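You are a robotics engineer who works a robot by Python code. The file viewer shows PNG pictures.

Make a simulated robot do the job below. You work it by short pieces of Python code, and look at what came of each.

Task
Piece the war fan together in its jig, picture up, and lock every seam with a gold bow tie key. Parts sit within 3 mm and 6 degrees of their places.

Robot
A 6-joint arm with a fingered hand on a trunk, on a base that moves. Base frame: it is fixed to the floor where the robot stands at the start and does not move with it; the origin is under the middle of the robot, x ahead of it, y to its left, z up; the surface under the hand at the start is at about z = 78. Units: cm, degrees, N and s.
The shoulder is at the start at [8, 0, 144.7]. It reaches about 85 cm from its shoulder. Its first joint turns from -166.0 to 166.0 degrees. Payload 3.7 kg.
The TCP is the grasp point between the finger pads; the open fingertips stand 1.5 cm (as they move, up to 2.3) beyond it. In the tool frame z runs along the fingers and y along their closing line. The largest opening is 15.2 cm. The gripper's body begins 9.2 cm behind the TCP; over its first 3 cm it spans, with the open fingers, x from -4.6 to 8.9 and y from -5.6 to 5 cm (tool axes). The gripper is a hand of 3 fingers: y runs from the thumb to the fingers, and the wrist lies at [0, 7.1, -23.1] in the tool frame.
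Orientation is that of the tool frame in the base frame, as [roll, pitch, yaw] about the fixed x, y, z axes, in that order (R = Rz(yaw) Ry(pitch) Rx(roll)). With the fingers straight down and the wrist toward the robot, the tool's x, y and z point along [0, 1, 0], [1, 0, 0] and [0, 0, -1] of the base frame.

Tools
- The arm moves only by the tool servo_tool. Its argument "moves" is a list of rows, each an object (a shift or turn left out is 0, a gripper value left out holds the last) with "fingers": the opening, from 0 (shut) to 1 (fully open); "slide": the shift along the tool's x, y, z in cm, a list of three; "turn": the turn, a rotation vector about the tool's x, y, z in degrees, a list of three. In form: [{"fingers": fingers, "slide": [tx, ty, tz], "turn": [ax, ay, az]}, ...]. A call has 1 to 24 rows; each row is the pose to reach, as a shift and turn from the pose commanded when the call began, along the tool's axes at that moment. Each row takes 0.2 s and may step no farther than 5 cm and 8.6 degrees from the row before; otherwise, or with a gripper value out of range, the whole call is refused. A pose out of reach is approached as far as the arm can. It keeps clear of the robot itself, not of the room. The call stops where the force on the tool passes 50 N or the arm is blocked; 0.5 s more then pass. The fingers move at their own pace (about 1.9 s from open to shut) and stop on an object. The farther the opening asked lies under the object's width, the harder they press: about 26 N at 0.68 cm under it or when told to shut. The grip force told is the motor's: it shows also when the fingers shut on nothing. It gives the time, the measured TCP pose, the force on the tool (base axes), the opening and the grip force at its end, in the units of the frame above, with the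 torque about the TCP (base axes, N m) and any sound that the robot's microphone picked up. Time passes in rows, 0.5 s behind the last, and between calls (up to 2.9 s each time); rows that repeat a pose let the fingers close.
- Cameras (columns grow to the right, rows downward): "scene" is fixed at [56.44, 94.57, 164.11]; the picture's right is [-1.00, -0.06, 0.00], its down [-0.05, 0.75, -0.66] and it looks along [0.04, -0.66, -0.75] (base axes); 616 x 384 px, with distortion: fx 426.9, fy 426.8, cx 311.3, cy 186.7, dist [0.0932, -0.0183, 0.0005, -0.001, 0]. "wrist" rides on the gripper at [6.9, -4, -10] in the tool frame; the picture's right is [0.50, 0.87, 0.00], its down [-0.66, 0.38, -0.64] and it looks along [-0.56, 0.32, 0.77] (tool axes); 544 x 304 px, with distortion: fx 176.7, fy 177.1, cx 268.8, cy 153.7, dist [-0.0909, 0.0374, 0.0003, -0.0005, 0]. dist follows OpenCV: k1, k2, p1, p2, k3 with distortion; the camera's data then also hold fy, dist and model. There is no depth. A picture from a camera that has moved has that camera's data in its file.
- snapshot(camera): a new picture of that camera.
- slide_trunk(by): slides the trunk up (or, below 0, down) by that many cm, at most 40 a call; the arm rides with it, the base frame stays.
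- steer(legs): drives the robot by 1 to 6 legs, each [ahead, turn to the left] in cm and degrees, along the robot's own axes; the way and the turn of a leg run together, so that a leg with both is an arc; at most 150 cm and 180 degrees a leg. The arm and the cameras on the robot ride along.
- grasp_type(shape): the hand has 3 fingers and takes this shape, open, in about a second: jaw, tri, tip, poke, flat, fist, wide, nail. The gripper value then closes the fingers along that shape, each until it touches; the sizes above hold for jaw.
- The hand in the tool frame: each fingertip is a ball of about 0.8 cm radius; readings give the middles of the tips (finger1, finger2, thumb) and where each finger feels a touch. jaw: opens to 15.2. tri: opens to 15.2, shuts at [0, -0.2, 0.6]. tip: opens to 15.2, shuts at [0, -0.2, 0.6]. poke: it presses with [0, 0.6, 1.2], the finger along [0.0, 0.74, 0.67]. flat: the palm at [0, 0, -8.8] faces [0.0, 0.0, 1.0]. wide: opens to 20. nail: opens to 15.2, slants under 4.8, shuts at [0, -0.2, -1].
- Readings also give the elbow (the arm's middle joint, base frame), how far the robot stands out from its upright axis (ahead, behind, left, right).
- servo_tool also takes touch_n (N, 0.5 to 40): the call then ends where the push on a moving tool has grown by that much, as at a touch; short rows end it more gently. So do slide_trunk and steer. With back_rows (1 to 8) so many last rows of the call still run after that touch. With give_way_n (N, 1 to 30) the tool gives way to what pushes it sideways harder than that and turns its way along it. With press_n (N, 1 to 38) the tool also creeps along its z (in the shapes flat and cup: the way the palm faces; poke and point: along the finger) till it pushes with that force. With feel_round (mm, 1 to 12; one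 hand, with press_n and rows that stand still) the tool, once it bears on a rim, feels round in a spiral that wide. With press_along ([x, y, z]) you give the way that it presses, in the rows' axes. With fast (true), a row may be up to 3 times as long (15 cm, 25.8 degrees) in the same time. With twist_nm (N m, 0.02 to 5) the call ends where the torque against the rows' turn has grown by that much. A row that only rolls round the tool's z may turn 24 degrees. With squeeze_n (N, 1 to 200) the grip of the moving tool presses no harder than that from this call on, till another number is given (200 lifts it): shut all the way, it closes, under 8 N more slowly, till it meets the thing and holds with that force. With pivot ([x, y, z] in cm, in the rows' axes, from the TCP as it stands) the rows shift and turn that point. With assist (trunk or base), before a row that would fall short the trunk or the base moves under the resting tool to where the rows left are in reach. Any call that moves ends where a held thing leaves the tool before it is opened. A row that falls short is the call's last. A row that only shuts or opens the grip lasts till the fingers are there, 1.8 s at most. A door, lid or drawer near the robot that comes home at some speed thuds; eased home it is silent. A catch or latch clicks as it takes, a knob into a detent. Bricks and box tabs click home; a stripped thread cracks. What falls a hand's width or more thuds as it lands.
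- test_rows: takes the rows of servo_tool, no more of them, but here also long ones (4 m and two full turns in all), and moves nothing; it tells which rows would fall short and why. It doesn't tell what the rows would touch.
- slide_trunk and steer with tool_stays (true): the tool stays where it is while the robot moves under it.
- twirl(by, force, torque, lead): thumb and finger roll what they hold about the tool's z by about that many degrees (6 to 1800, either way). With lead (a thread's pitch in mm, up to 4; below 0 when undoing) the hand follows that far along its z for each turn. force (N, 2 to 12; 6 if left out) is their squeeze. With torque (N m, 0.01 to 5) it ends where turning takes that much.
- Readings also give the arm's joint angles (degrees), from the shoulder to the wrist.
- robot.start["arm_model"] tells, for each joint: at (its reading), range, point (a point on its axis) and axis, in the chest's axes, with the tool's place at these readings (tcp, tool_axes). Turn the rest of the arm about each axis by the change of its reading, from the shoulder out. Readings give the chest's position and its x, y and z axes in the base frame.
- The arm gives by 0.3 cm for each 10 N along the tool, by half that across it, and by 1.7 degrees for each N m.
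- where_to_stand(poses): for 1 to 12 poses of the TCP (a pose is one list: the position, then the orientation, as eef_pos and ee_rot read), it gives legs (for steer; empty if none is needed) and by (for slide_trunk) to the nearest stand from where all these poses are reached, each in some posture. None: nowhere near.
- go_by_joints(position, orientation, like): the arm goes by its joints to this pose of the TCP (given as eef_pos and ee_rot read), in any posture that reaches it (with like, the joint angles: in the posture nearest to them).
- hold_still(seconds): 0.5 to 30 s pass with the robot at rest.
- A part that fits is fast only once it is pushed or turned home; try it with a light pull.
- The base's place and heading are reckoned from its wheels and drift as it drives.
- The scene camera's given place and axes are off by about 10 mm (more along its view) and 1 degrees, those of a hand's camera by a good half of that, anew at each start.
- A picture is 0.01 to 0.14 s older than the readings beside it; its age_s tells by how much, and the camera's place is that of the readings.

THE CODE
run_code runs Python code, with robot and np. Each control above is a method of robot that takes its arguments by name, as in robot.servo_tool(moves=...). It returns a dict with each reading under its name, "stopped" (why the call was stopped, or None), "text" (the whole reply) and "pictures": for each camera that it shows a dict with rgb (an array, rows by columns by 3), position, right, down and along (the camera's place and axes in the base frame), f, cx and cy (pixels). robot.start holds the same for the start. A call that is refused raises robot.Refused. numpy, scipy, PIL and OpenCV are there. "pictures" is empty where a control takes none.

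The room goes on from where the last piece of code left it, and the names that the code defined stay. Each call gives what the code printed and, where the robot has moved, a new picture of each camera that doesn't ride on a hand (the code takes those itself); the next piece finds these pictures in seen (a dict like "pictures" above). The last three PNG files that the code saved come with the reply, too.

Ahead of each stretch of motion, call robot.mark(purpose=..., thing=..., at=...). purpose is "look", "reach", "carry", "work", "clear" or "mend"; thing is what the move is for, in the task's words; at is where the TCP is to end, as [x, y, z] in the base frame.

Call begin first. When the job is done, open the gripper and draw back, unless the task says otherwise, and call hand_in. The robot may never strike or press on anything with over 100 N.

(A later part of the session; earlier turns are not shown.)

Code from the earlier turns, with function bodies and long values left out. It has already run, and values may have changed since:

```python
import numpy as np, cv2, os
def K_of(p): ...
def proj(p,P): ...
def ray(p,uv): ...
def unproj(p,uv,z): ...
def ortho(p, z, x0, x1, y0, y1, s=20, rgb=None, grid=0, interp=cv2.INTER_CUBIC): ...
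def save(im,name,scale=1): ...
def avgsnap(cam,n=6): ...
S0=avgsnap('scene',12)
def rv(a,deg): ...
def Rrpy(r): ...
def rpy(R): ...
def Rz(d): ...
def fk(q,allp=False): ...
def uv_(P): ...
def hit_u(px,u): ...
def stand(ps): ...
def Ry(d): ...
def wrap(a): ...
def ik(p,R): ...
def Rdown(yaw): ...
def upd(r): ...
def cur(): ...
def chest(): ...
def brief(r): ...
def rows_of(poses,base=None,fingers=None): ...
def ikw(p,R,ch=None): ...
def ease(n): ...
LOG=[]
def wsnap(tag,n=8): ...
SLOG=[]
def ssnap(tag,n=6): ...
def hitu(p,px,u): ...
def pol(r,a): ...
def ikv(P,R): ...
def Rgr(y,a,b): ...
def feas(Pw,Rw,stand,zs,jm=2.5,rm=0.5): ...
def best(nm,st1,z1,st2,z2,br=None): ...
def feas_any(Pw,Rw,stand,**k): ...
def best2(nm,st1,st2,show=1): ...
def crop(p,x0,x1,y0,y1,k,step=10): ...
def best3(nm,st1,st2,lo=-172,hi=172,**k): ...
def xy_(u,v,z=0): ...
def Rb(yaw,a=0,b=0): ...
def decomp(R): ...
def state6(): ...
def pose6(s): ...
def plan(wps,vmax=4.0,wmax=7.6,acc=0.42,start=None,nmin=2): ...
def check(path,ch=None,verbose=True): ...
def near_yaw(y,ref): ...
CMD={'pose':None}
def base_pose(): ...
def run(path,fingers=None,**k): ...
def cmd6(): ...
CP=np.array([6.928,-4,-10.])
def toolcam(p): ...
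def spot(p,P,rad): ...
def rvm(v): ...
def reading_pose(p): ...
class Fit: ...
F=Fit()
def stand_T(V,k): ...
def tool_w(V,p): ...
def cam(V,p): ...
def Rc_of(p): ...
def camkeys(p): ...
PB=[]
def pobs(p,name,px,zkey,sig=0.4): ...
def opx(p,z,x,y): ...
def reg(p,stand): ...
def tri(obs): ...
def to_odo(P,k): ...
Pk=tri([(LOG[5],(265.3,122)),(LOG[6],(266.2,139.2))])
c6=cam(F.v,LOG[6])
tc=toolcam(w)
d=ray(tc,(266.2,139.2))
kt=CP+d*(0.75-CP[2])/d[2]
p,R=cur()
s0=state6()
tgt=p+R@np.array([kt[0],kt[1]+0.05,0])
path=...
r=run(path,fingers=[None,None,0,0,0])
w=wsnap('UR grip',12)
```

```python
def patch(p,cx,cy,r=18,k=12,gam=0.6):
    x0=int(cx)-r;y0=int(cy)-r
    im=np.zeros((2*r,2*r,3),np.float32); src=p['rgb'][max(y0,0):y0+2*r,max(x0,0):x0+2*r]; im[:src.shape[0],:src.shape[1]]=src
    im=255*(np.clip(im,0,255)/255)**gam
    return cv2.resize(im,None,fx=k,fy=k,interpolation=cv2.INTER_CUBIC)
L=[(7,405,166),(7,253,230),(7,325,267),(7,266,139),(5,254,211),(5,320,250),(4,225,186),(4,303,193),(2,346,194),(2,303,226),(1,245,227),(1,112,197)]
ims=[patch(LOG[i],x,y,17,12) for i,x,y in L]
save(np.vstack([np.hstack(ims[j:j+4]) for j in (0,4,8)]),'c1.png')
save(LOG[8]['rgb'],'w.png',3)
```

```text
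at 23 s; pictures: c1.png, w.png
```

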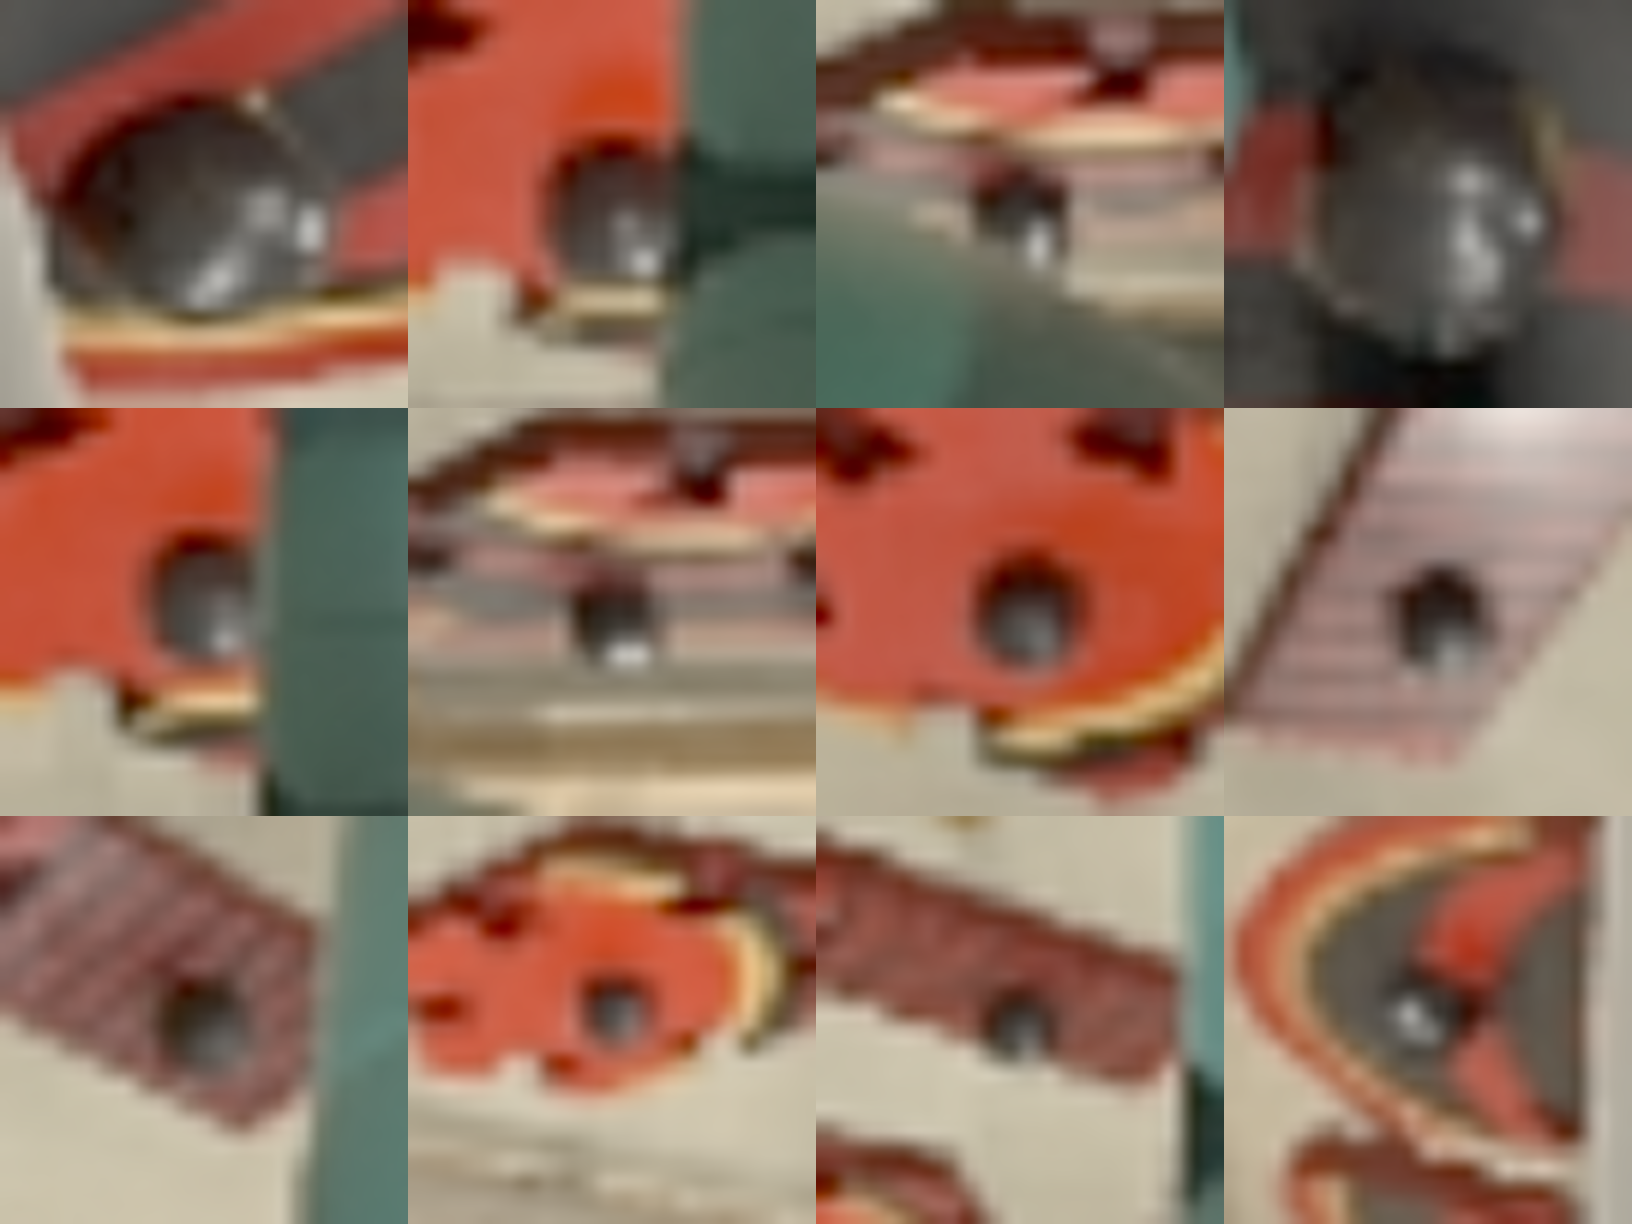

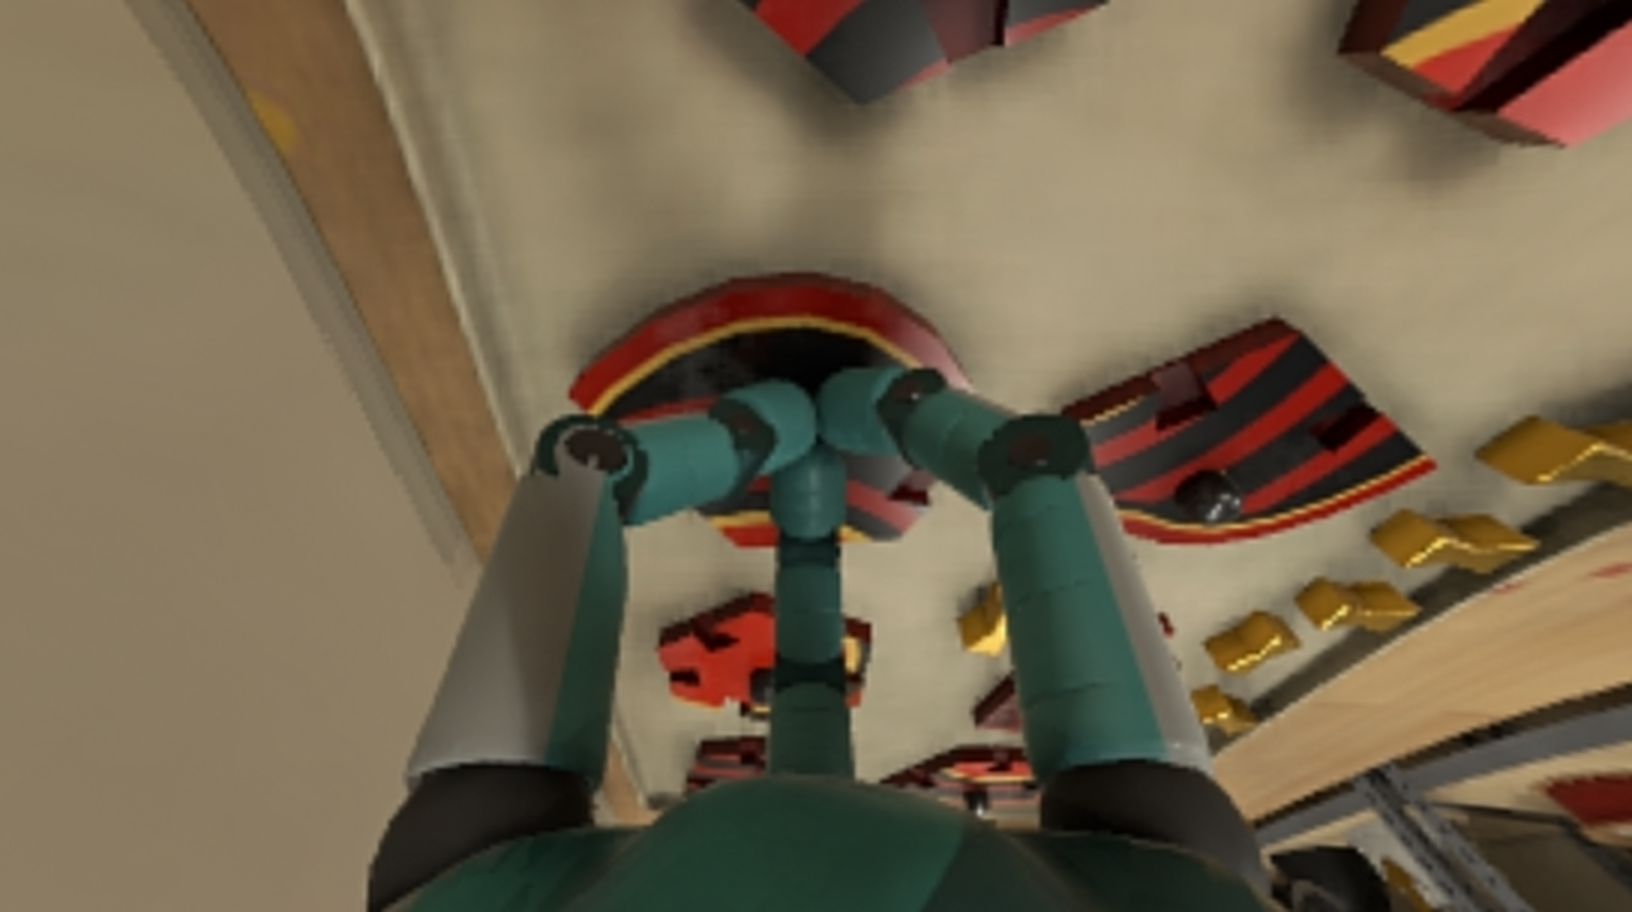

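```python
for nm,obs in {'tip':[(5,(196,115)),(7,(181.5,130.7)),(4,(168.8,102.3))],'in1':[(5,(244,163.3)),(7,(241.5,183.5))],'in2':[(5,(291,160.7)),(7,(297,181)),(4,(248.5,140))],'out2':[(7,(327.5,151.5)),(4,(264.8,115.5))],
   'gold':[(5,(263,93)),(7,(264,104)),(4,(217,83.3))],
   'Bin':[(5,(278.3,33.8)),(7,(283.7,29.7)),(4,(221.7,39))],'Cknob':[(4,(225.2,185.9)),(5,(254.3,210.2)),(7,(253.7,229.8))],'knob':[(5,(265.3,122)),(7,(266.0,140))]}.items():
    P=tri([(LOG[i],px) for i,px in obs]); print(nm,to_odo(P,1).round(2),[ (proj(cam(F.v,LOG[i]),P)-px).round(1) for i,px in obs])
    for a in range(len(obs)):
        for b in range(a): print('    ',obs[a][0],obs[b][0],tri([(LOG[obs[k][0]],obs[k][1]) for k in (a,b)])[2].round(2))
for i in (3,4,5,6,7,8):
    st=LOG[i]['state']; c=np.array(st['chest position']); Rc=np.array(st['chest axes']).T
    print(i,st['eef_pos'],reading_pose(LOG[i])[0].round(2),(c+Rc@fk(st['joint angles'])[0]).round(2))
```

```text
tip [102.31   2.03  79.05] [array([0.7, 0.7]), array([-0.6, -0.9]), array([-0.2,  0. ])]
     7 5 79.3
     4 5 78.37
     4 7 79.47
in1 [96.06  6.5  79.33] [array([0.7, 0.1]), array([-0.8, -0.1])]
     7 5 79.33
in2 [90.85  4.17 79.36] [array([0.7, 0.1]), array([-0.7, -0.2]), array([-0.1, -0. ])]
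     7 5 79.8
     4 5 79.06
     4 7 79.47
out2 [89.86 -0.27 79.27] [array([ 0.5, -0.7]), array([-0.3,  0.5])]
     4 7 79.27
gold [96.65 -2.46 79.2 ] [array([0.8, 0.2]), array([-0.8, -0.7]), array([-0.1,  0.3])]
     7 5 80.52
     4 5 78.84
     4 7 79.43
Bin [97.04 -7.21 78.85] [array([0.5, 1.1]), array([-0.7, -1.6]), array([0. , 0.1])]
     7 5 77.93
     4 5 78.72
     4 7 78.96
Cknob [92.1  15.4  79.59] [array([ 0.3, -0. ]), array([ 0.3, -0.6]), array([-0.7,  0.7])]
     5 4 79.79
     7 4 79.58
     7 5 78.74
knob [95.83 -0.67 81.01] [array([ 0.4, -0. ]), array([-0.5,  0. ])]
     7 5 81.01
3 [90.46, -3.39, 90.41] [90.51 -3.32 90.37] [90.38 -3.28 90.32]
4 [90.49, -3.24, 90.43] [90.42 -3.2  90.43] [90.42 -3.28 90.57]
5 [95.54, -0.55, 84.95] [95.55 -0.5  84.95] [95.43 -0.5  84.98]
6 [95.34, 0.06, 81.32] [95.34  0.12 81.24] [9.535e+01 7.000e-02 8.126e+01]
7 [95.33, 0.12, 81.22] [95.33  0.18 81.2 ] [9.531e+01 5.000e-02 8.122e+01]
8 [95.65, -0.12, 81.63] [ 9.568e+01 -5.000e-02  8.165e+01] [95.53 -0.16 81.62]
at 23 s; pictures: none, as the robot has not moved
```

```python
robot.mark(purpose='mend',thing='grip on the knob of the upper right piece',at=[95.6,-0.15,83.2])
s0=cmd6()
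path=np.array([np.r_[s0[:2],z,s0[3],0,0] for z in (81.5,81.7,82.3,82.9,83.2)])
r=run(path,fingers=0.25)
r=upd(robot.grasp_type(shape='nail')); print(r['text'])
w=wsnap('nail open',6); reg(w,1); save(w['rgb'],'w.png',3)
```

```text
{'stopped': None, 'time': 24.7, 'eef_pos': [95.67, -0.18, 83.01], 'ee_rot': [180.0, 0.0, -100.1], 'wrist_force': [0.3, 0.3, -0.4], 'torque': [0.01, 0.01, 0.0], 'gripper_width': 3.75, 'grip_force': 0.1, 'joint angles': [-9.6, 58.4, 0.0, 58.2, -13.0, -78.6, -161.7]}
time: 25.6
eef_pos: [95.66, -0.18, 83.0]
ee_rot: [180.0, 0.0, -100.1]
wrist_force: [0.2, 0.6, -0.7]
torque: [-0.02, -0.01, 0.01]
gripper_width: 14.26
grip_force: 0.1
shape: nail
fingertips: [[7.15, 4.04, 0.66], [-7.17, 4.23, 0.68], [-0.03, -8.3, 0.66]]
joint angles: [-9.6, 58.4, 0.0, 58.1, -13.0, -78.6, -161.7]
elbow: [64.12, -3.39, 97.27]
trunk travel left (down, up): [-48.5, 35.5]
robot x, y, heading: [25.64, -9.03, 0.5]
stands out: [79.4, 26.8, 30.4, 30.4]
chest position: [25.69, -8.71, 112.47]
chest axes: [[1.0, 0.0076, -0.0001], [-0.0076, 1.0, 0.0], [0.0001, 0.0, 1.0]]
at 26 s; pictures: scene, w.png
```

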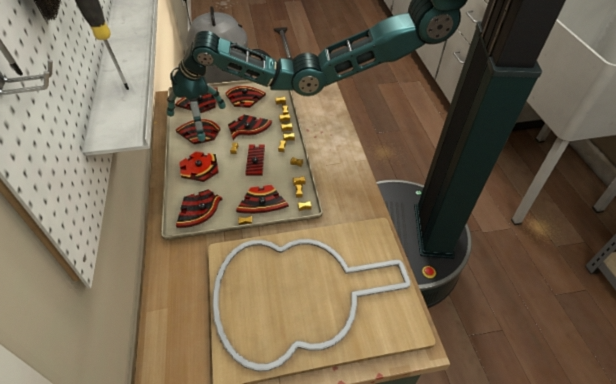

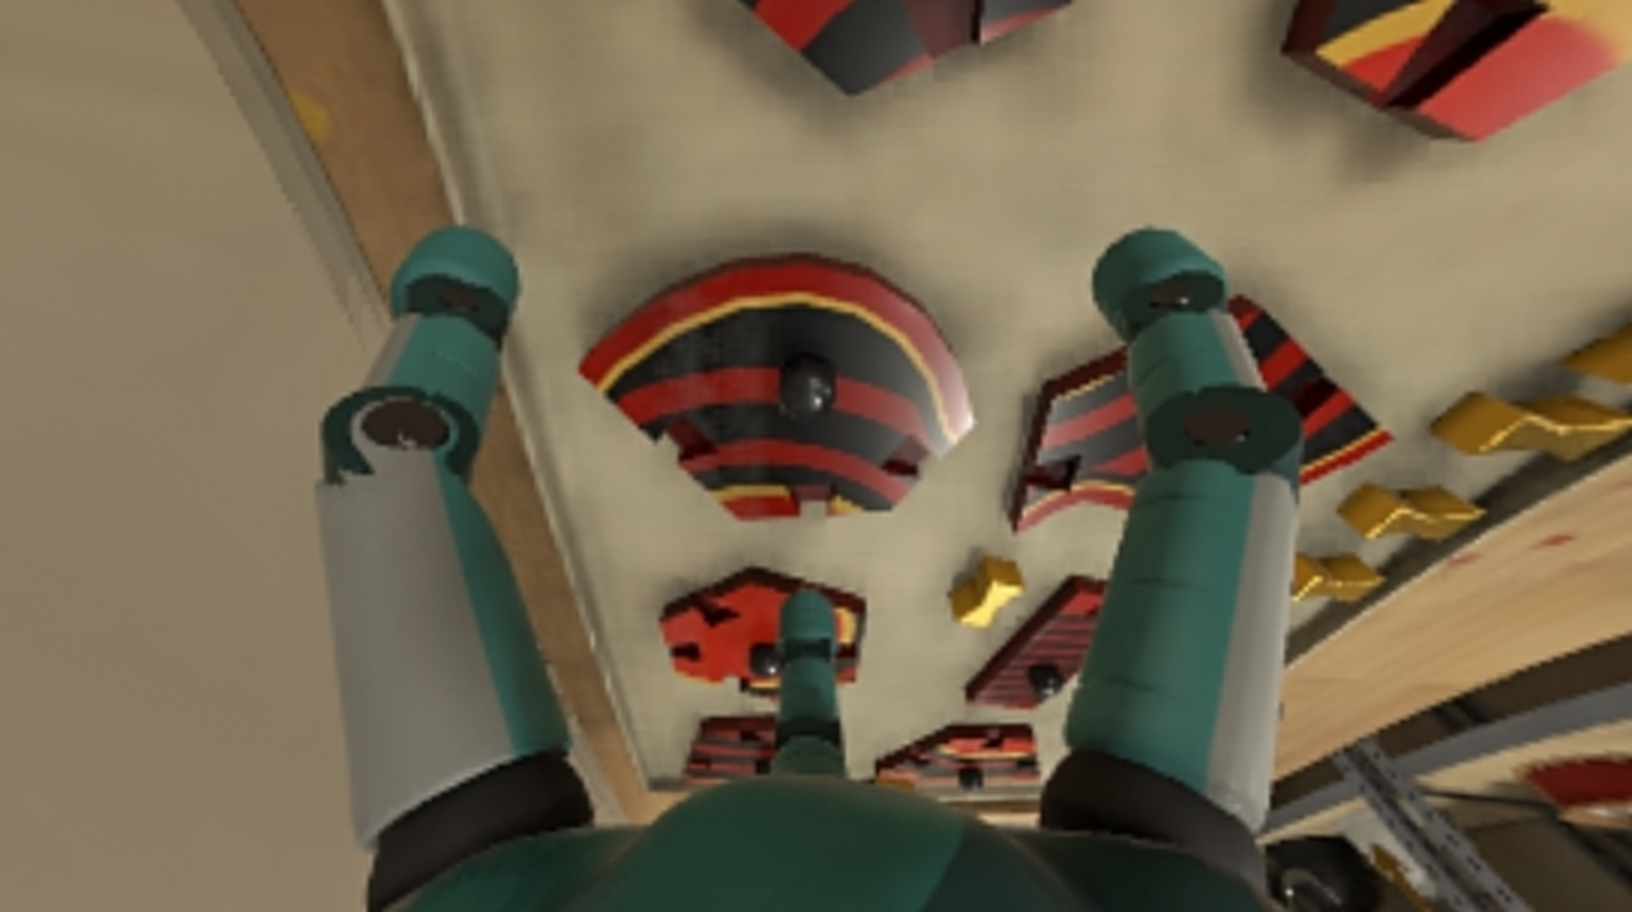

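```python
robot.mark(purpose='reach',thing='upper right piece of the war fan',at=[95.6,-0.15,80.3])
s0=cmd6()
path=np.array([np.r_[95.62,-0.1,z,s0[3],0,0] for z in (83.2,83.1,83.0,82.9,82.8,82.7,82.5,82.2,81.9,81.7,81.6)])
r=run(path,fingers=0.19); print(r['text'])
w=wsnap('nail pre',10); reg(w,1); save(crop(w,175,335,80,200,10),'c1.png')
```

```text
{'stopped': None, 'time': 30.4, 'eef_pos': [95.52, -0.04, 81.54], 'ee_rot': [180.0, 0.0, -100.1], 'wrist_force': [-0.4, 0.8, 0.0], 'torque': [-0.01, 0.01, 0.02], 'gripper_width': 2.94, 'grip_force': 0.1, 'joint angles': [-9.6, 57.4, 0.0, 57.0, -13.1, -76.5, -161.2]}
time: 30.4
eef_pos: [95.52, -0.04, 81.54]
ee_rot: [180.0, 0.0, -100.1]
wrist_force: [-0.4, 0.8, 0.0]
torque: [-0.01, 0.01, 0.02]
gripper_width: 2.94
grip_force: 0.1
shape: nail
fingertips: [[2.02, 1.14, -0.92], [-1.99, 1.15, -1.0], [-0.06, -2.35, -0.98]]
joint angles: [-9.6, 57.4, 0.0, 57.0, -13.1, -76.5, -161.2]
elbow: [63.8, -3.34, 97.2]
joints allow a turn about the tool's z of: [50.0, -10.0]
trunk travel left (down, up): [-48.5, 35.5]
robot x, y, heading: [25.64, -9.03, 0.5]
stands out: [77.9, 26.8, 30.4, 30.4]
chest position: [25.69, -8.71, 112.47]
chest axes: [[1.0, 0.0076, -0.0001], [-0.0076, 1.0, -0.0001], [0.0001, 0.0001, 1.0]]
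at 30 s; pictures: scene, c1.png
```

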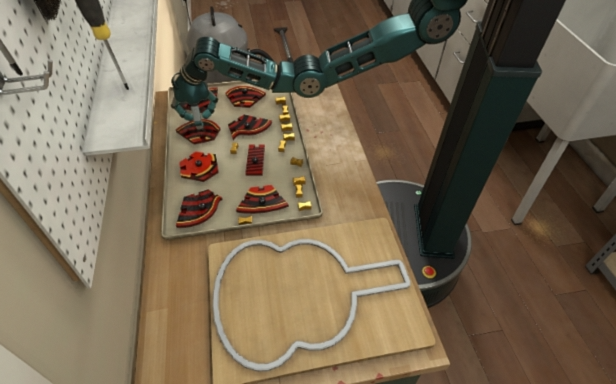

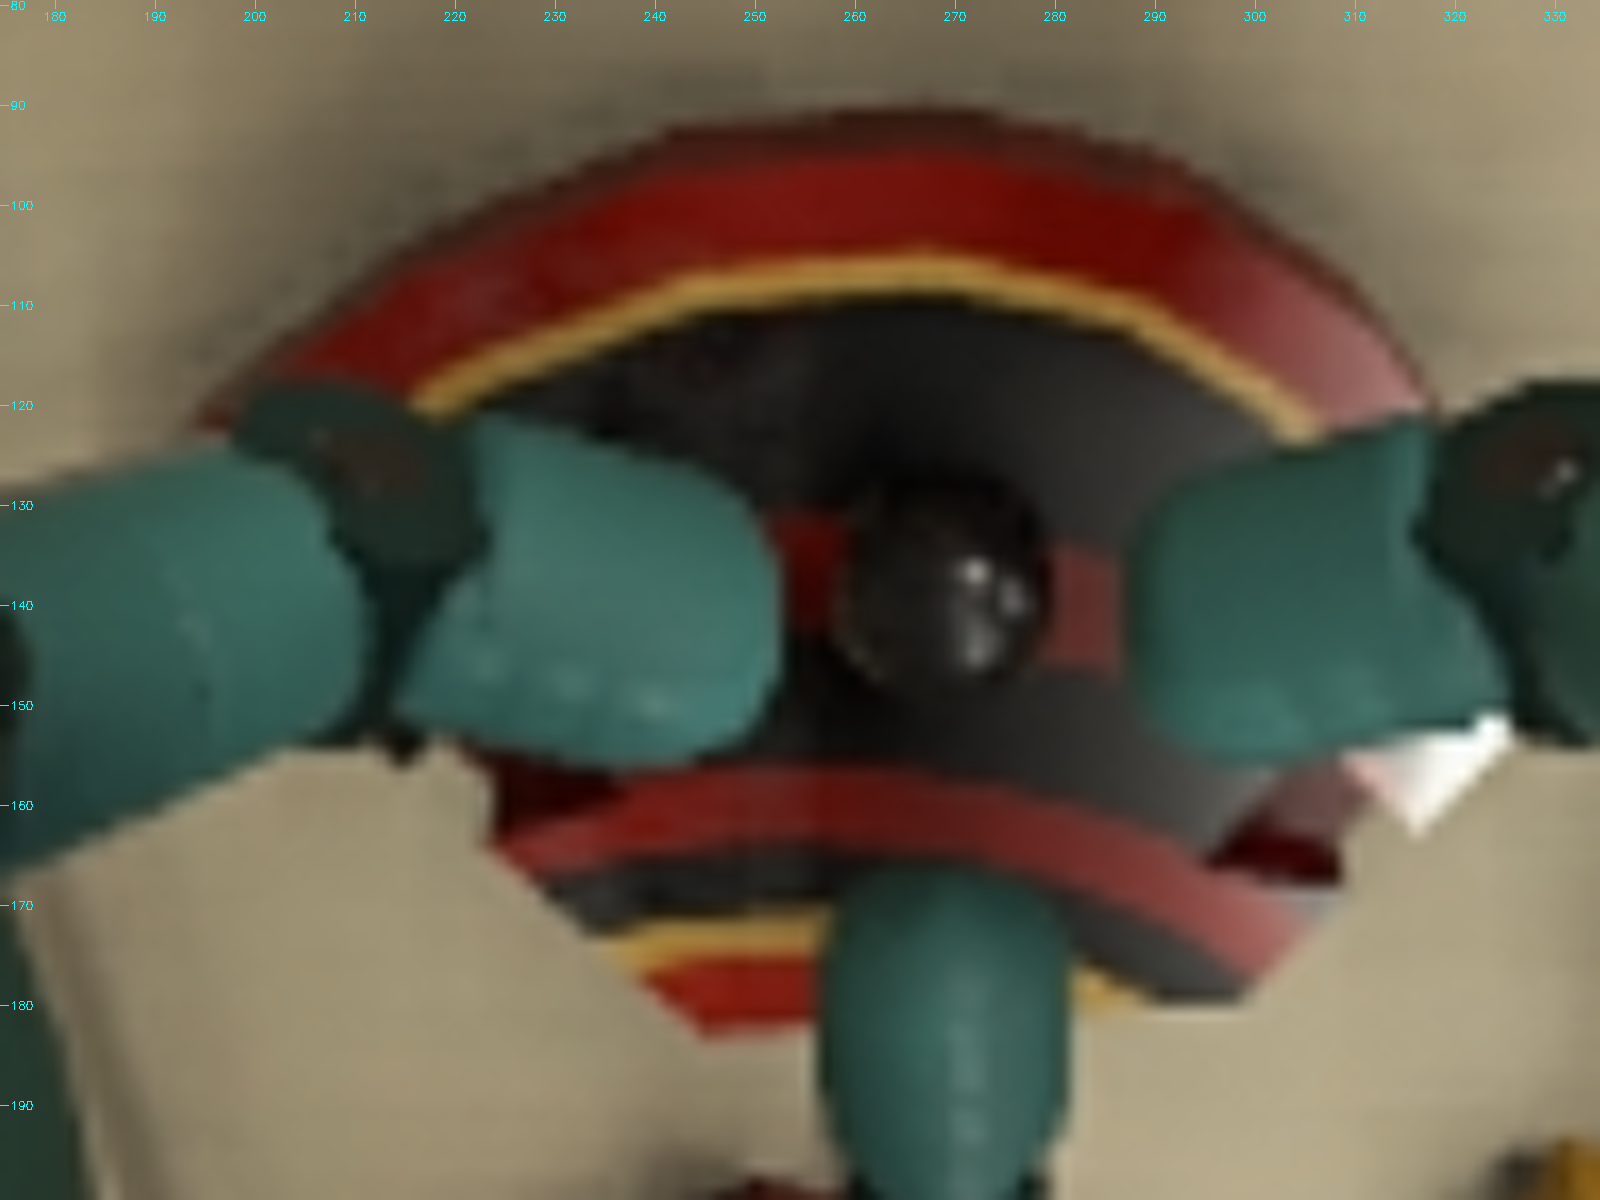

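```python
w=LOG[-1]; tc=toolcam(w)
d=ray(tc,(268.8,138.8)); kt=CP+d*(1.15-CP[2])/d[2]; print('knob in tool',kt)
t,R=reading_pose(w); K=t+R@kt; print(K)
s0=cmd6(); x,y=K[:2]
path=np.array([np.r_[x,y,z,s0[3],0,0] for z in (81.2,80.7,80.3,80.05,79.85,79.7,79.55,79.4,79.25,79.1)])
r=run(path,touch_n=3); print(r['text'])
w=wsnap('nail touch',8); reg(w,1); save(crop(w,175,335,80,200,10),'c1.png')
```

```text
knob in tool [ 0.1189691  -0.06875679  1.15      ]
[95.55786158 -0.10838216 80.39873548]
{'stopped': "stopped in row 10: the force on the tool changed by as much as was asked; the commanded pose now lies on the row's line, as far along as the tool got", 'time': 33.0, 'eef_pos': [95.66, -0.16, 79.5], 'ee_rot': [180.0, 0.0, -100.1], 'wrist_force': [0.6, -0.5, 1.8], 'torque': [0.03, 0.01, 0.01], 'gripper_width': 2.88, 'grip_force': 0.1, 'joint angles': [-9.6, 56.1, 0.0, 55.1, -13.4, -73.4, -160.4]}
time: 33.0
eef_pos: [95.66, -0.16, 79.5]
ee_rot: [180.0, 0.0, -100.1]
wrist_force: [0.6, -0.5, 1.8]
torque: [0.03, 0.01, 0.01]
gripper_width: 2.88
grip_force: 0.1
shape: nail
fingertips: [[1.95, 1.08, -0.99], [-1.99, 1.15, -1.0], [-0.06, -2.35, -0.98]]
touch: [[2.12, 1.07, -0.22], [-1.96, 1.13, -0.15], -]
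joint angles: [-9.6, 56.1, 0.0, 55.1, -13.4, -73.4, -160.4]
elbow: [63.47, -3.13, 96.05]
joints allow a turn about the tool's z of: [40.0, -10.0]
trunk travel left (down, up): [-48.5, 35.5]
robot x, y, heading: [25.64, -9.03, 0.5]
stands out: [77.9, 26.8, 30.4, 30.4]
chest position: [25.66, -8.72, 112.46]
chest axes: [[1.0, 0.0076, 0.0003], [-0.0076, 1.0, 0.0], [-0.0003, 0.0, 1.0]]
stopped in row 10: the force on the tool changed by as much as was asked; the commanded pose now lies on the row's line, as far along as the tool got
at 33 s; pictures: scene, c1.png
```

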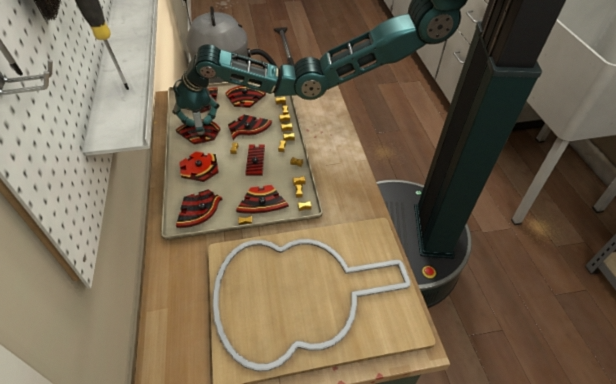

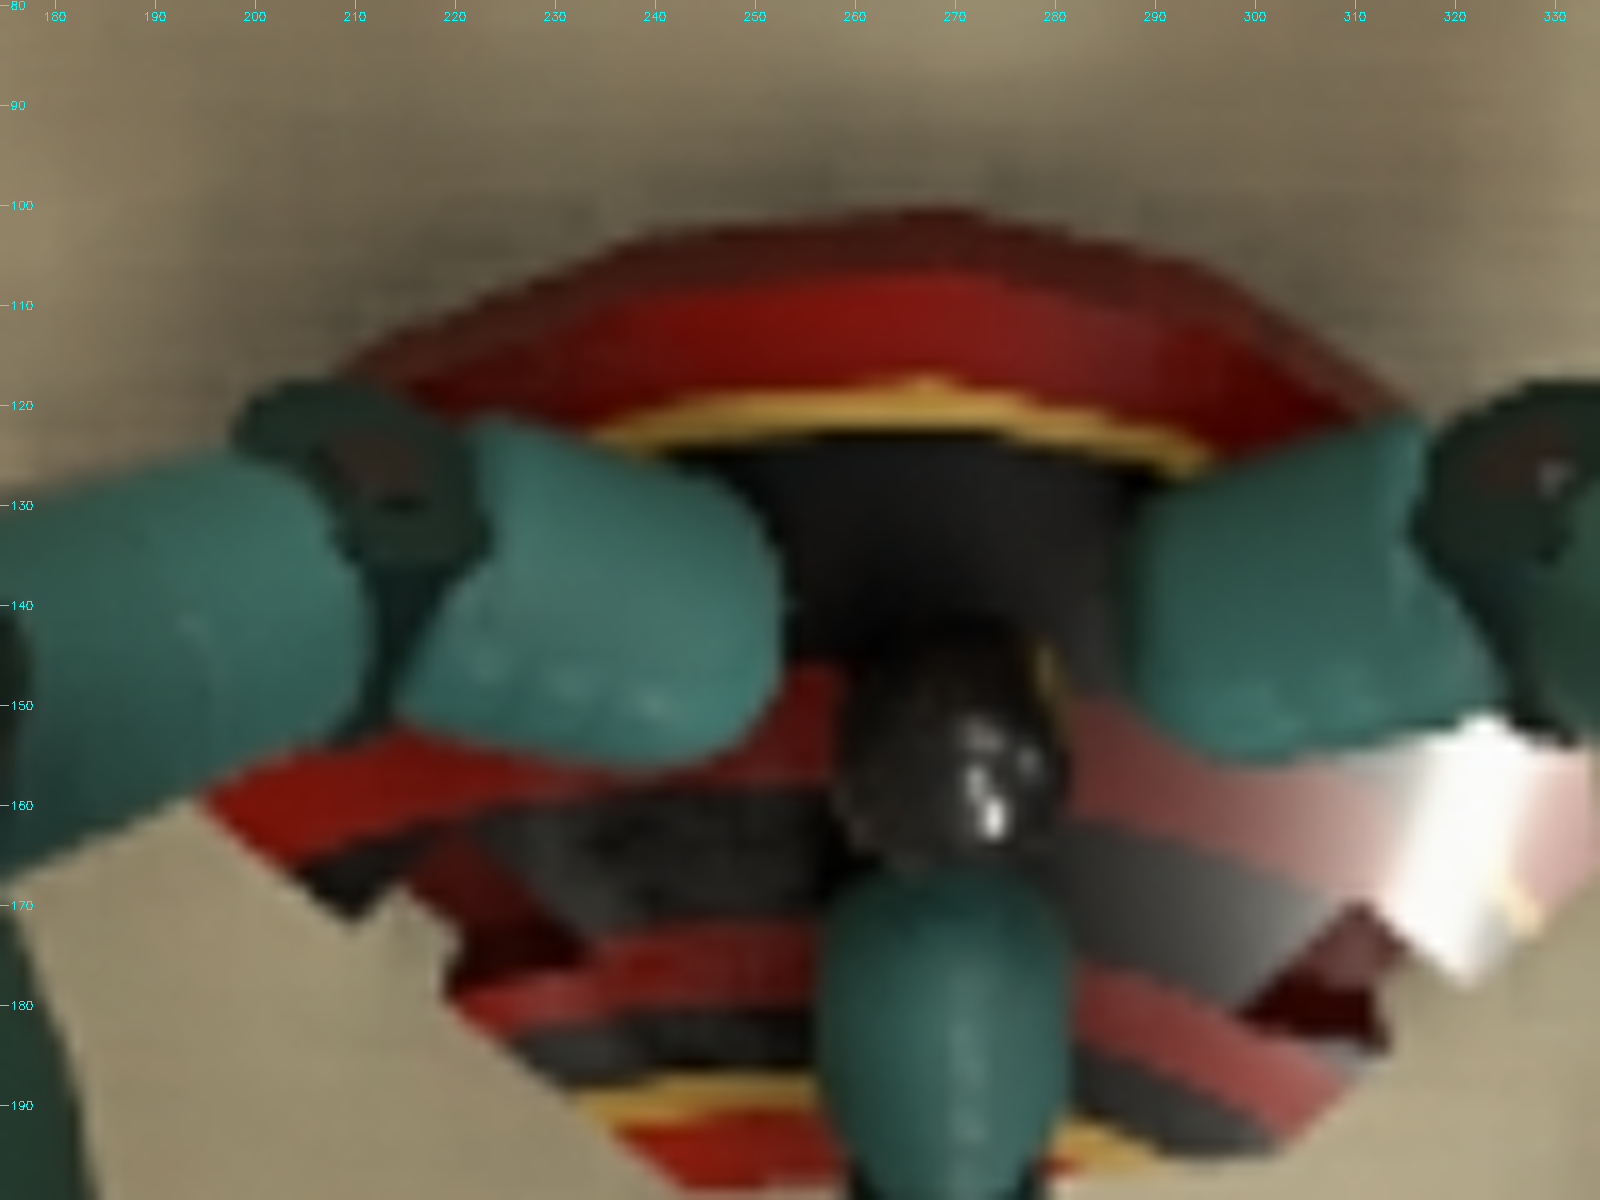

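```python
r=upd(robot.servo_tool(moves=[{'fingers':0}]*4,squeeze_n=5,press_n=3)); CMD['pose']=None; print(r['text'])
w=wsnap('nail grip',8); reg(w,1); save(crop(w,175,335,80,200,10),'c1.png')
```

```text
time: 35.2
eef_pos: [95.61, -0.07, 79.44]
ee_rot: [180.0, 0.1, -100.1]
wrist_force: [-0.4, 0.5, 3.1]
mean force: [-0.4, 0.15, 2.8]
torque: [-0.01, 0.0, -0.04]
gripper_width: 1.5
grip_force: 5.1
shape: nail
fingertips: [[1.26, 0.83, -1.01], [-1.33, 0.77, -1.03], [-0.02, -1.43, -1.16]]
touch: [[0.78, 0.47, -0.83], [-0.94, 0.61, -0.77], [-0.09, -0.91, -1.03]]
joint angles: [-9.6, 56.0, 0.0, 55.1, -13.3, -73.3, -160.4]
elbow: [63.51, -3.4, 96.07]
joints allow a turn about the tool's z of: [40.0, -10.0]
trunk travel left (down, up): [-48.5, 35.5]
robot x, y, heading: [25.64, -9.03, 0.5]
stands out: [77.4, 26.8, 30.4, 30.4]
chest position: [25.58, -8.68, 112.41]
chest axes: [[1.0, 0.0076, 0.0005], [-0.0076, 1.0, 0.0], [-0.0005, 0.0, 1.0]]
at 35 s; pictures: scene, c1.png
```

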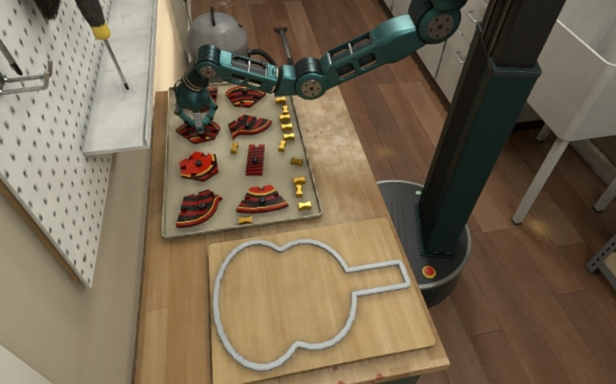

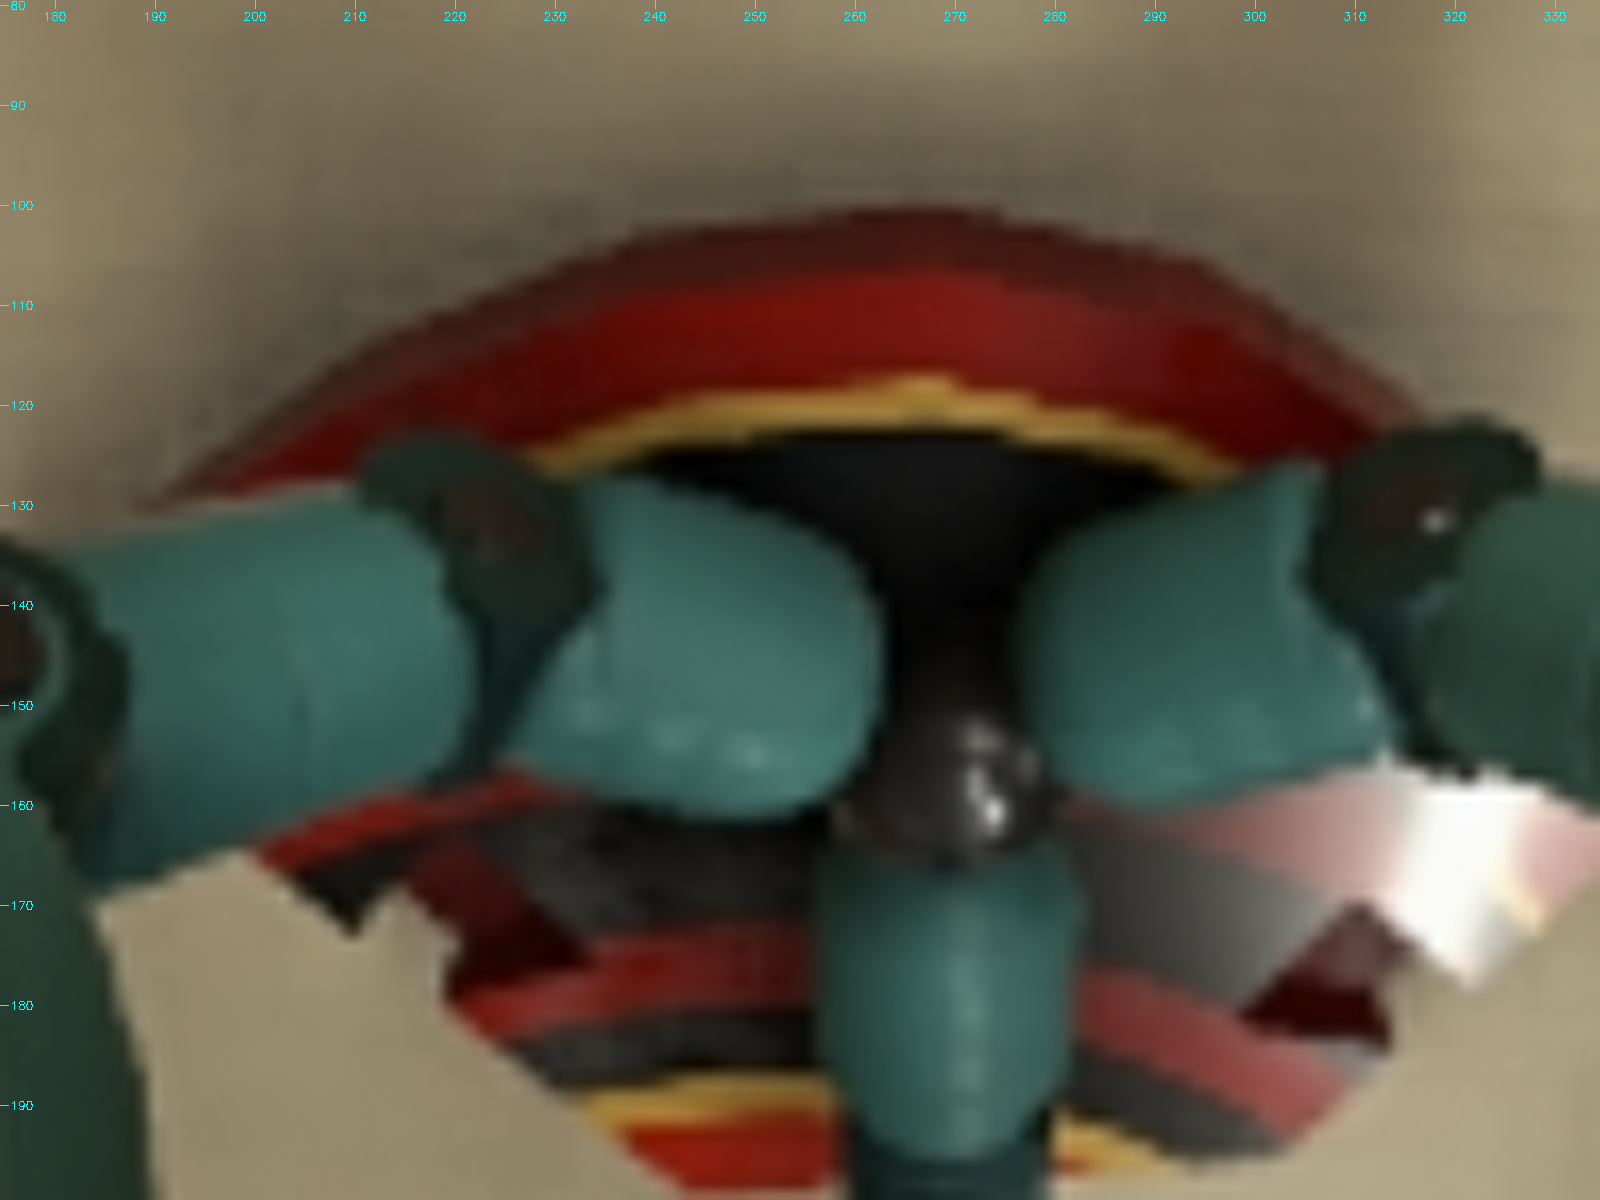

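```python
robot.mark(purpose='carry',thing='upper right piece of the war fan',at=[71.4,43.6,80.3])
s0=state6()
path=np.array([np.r_[s0[:2],z,s0[3],0,0] for z in (79.8,80.5,81.3,82.1,82.9,83.5)])
r=run(path); print(r['text'])
w=wsnap('UR lifted',10); reg(w,1); s=ssnap('UR lifted'); s['id']='s%d'%(len(SLOG)-1)
save(crop(w,175,335,80,200,10),'c1.png'); save(w['rgb'],'w.png',3)
```

```text
{'stopped': None, 'time': 36.8, 'eef_pos': [95.5, -0.08, 83.24], 'ee_rot': [180.0, 0.0, -100.1], 'wrist_force': [-0.2, 0.2, -0.9], 'torque': [-0.02, 0.01, 0.04], 'gripper_width': 1.44, 'grip_force': 4.8, 'joint angles': [-9.6, 58.6, 0.0, 58.3, -13.0, -78.9, -161.8]}
time: 36.8
eef_pos: [95.5, -0.08, 83.24]
ee_rot: [180.0, 0.0, -100.1]
wrist_force: [-0.2, 0.2, -0.9]
torque: [-0.02, 0.01, 0.04]
gripper_width: 1.44
grip_force: 4.8
shape: nail
fingertips: [[1.26, 0.83, -1.01], [-1.33, 0.77, -1.03], [-0.02, -1.43, -1.16]]
touch: [[0.82, 0.4, -0.99], [-0.69, 0.51, -1.03], [-0.19, -0.95, -0.9]]
joint angles: [-9.6, 58.6, 0.0, 58.3, -13.0, -78.9, -161.8]
elbow: [64.03, -3.24, 97.73]
joints allow a turn about the tool's z of: [50.0, -10.0]
trunk travel left (down, up): [-48.5, 35.5]
robot x, y, heading: [25.64, -9.03, 0.5]
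stands out: [77.4, 26.8, 30.4, 30.4]
chest position: [25.57, -8.58, 112.32]
chest axes: [[1.0, 0.0076, -0.0001], [-0.0076, 1.0, 0.0], [0.0001, 0.0001, 1.0]]
at 37 s; pictures: scene, c1.png, w.png
```

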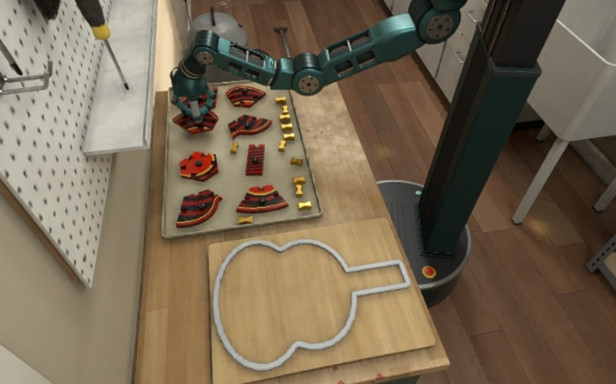

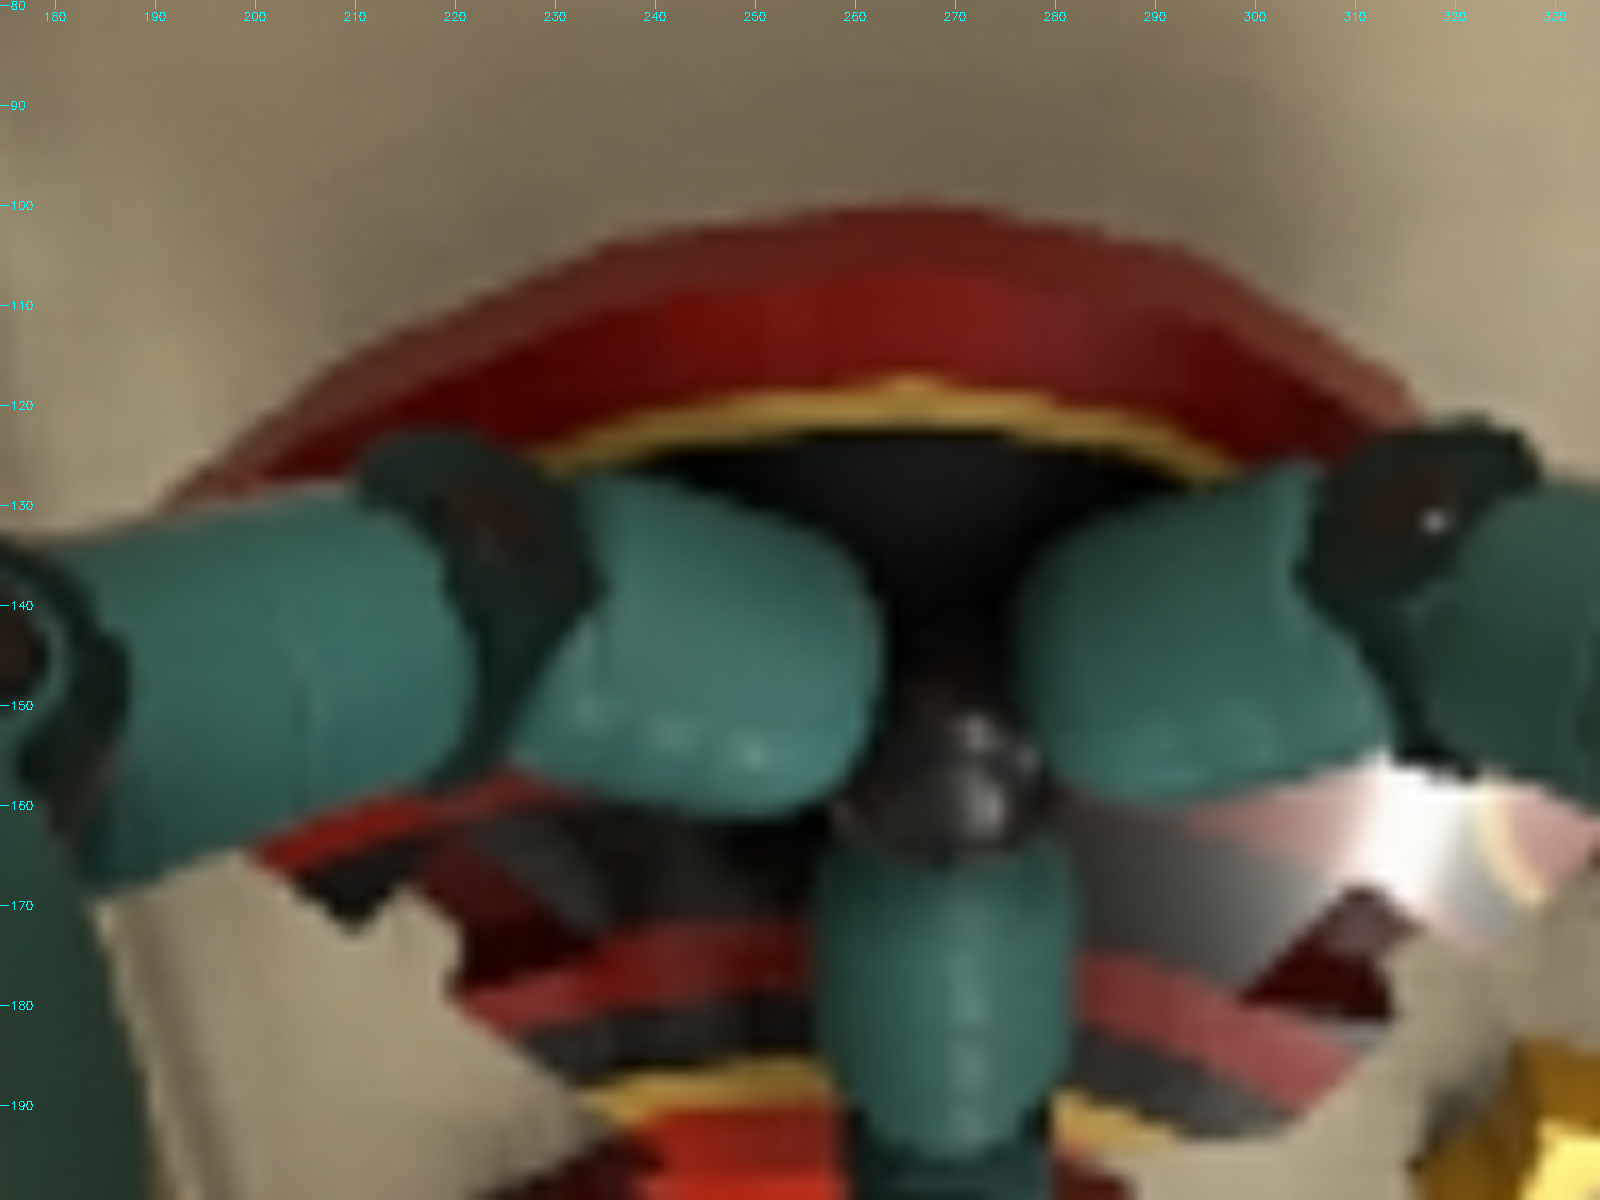

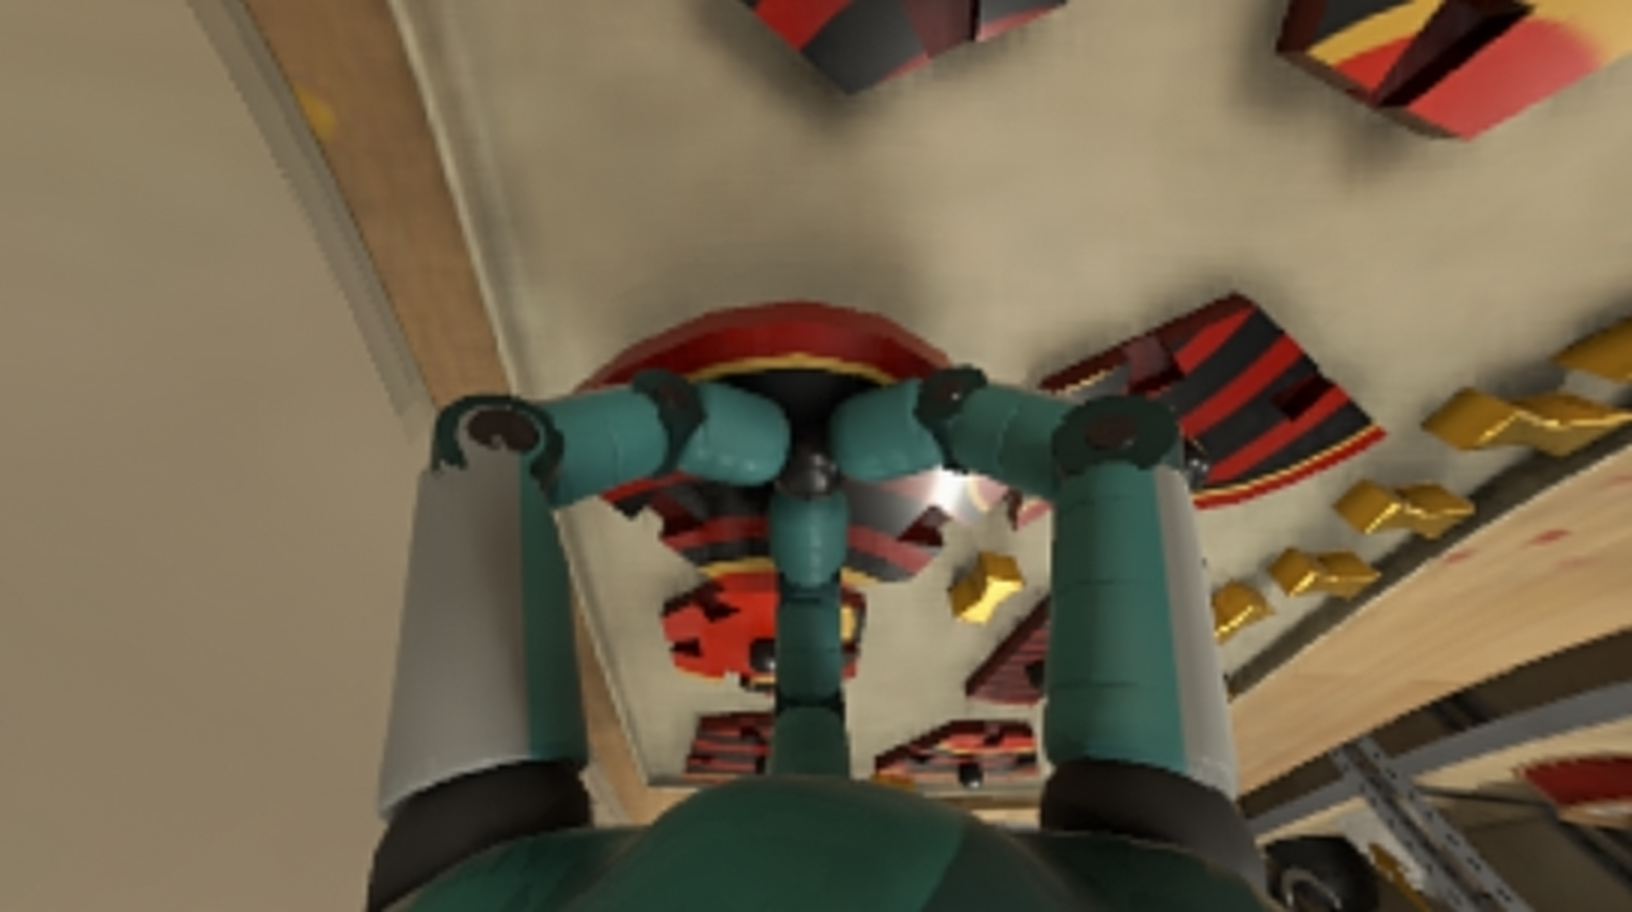

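```python
for p in LOG: F.sd[p['id']]=np.array([.1,.1,.1,.1,.1,.1])
F.add('ztop',79.66,0.04,over=True)
for nm,obs in {'tip':[(5,(196,115)),(7,(181.5,130.7)),(4,(168.8,102.3))],'in1':[(5,(244,163.3)),(7,(241.5,183.5))],'in2':[(5,(291,160.7)),(7,(297,181)),(4,(248.5,140))],'out2':[(7,(327.5,151.5)),(4,(264.8,115.5))],'gold':[(5,(263,93)),(7,(264,104)),(4,(217,83.3))]}.items():
    for i,px in obs: pobs(LOG[i],'UR'+nm,px,'ztop',0.6)
F.solve(PB,[k for k in F.v],verbose=True); F.show('wc','sc','st1','ztab','ztop','w4','w5','w7')
cS=cam(F.v,S0)
save(ortho(cS,79.66,64,106,5,37,s=40,grid=2),'o1.png')
save(ortho(cS,79.66,72,108,-25,9,s=40,grid=2),'o2.png')
save(ortho(cS,80.2,36,84,34,70,s=30,grid=2),'o3.png')
```

```text
it 5 rms 0.37 n 102
wc [ 0.24 -0.13 -0.78  0.02 -0.23 -0.1 ] +- [0.18 0.15 0.15 0.29 0.29 0.24]
sc [ 0.   -0.02 -0.13 -0.06  0.08  1.01] +- [0.89 0.79 0.82 0.4  0.4  0.42]
st1 [ 0.19 -0.28 -0.21] +- [0.19 0.28 0.33]
ztab [78.03] +- [0.17]
ztop [79.65] +- [0.04]
w4 [ 0.01 -0.02  0.03  0.    0.01  0.03] +- [0.07 0.06 0.07 0.1  0.09 0.08]
w5 [-0.1   0.    0.06 -0.03 -0.01 -0.  ] +- [0.06 0.06 0.07 0.1  0.09 0.08]
w7 [ 0.06 -0.02 -0.07  0.   -0.   -0.  ] +- [0.07 0.07 0.08 0.1  0.1  0.1 ]
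at 37 s; pictures: o1.png, o2.png, o3.png
```

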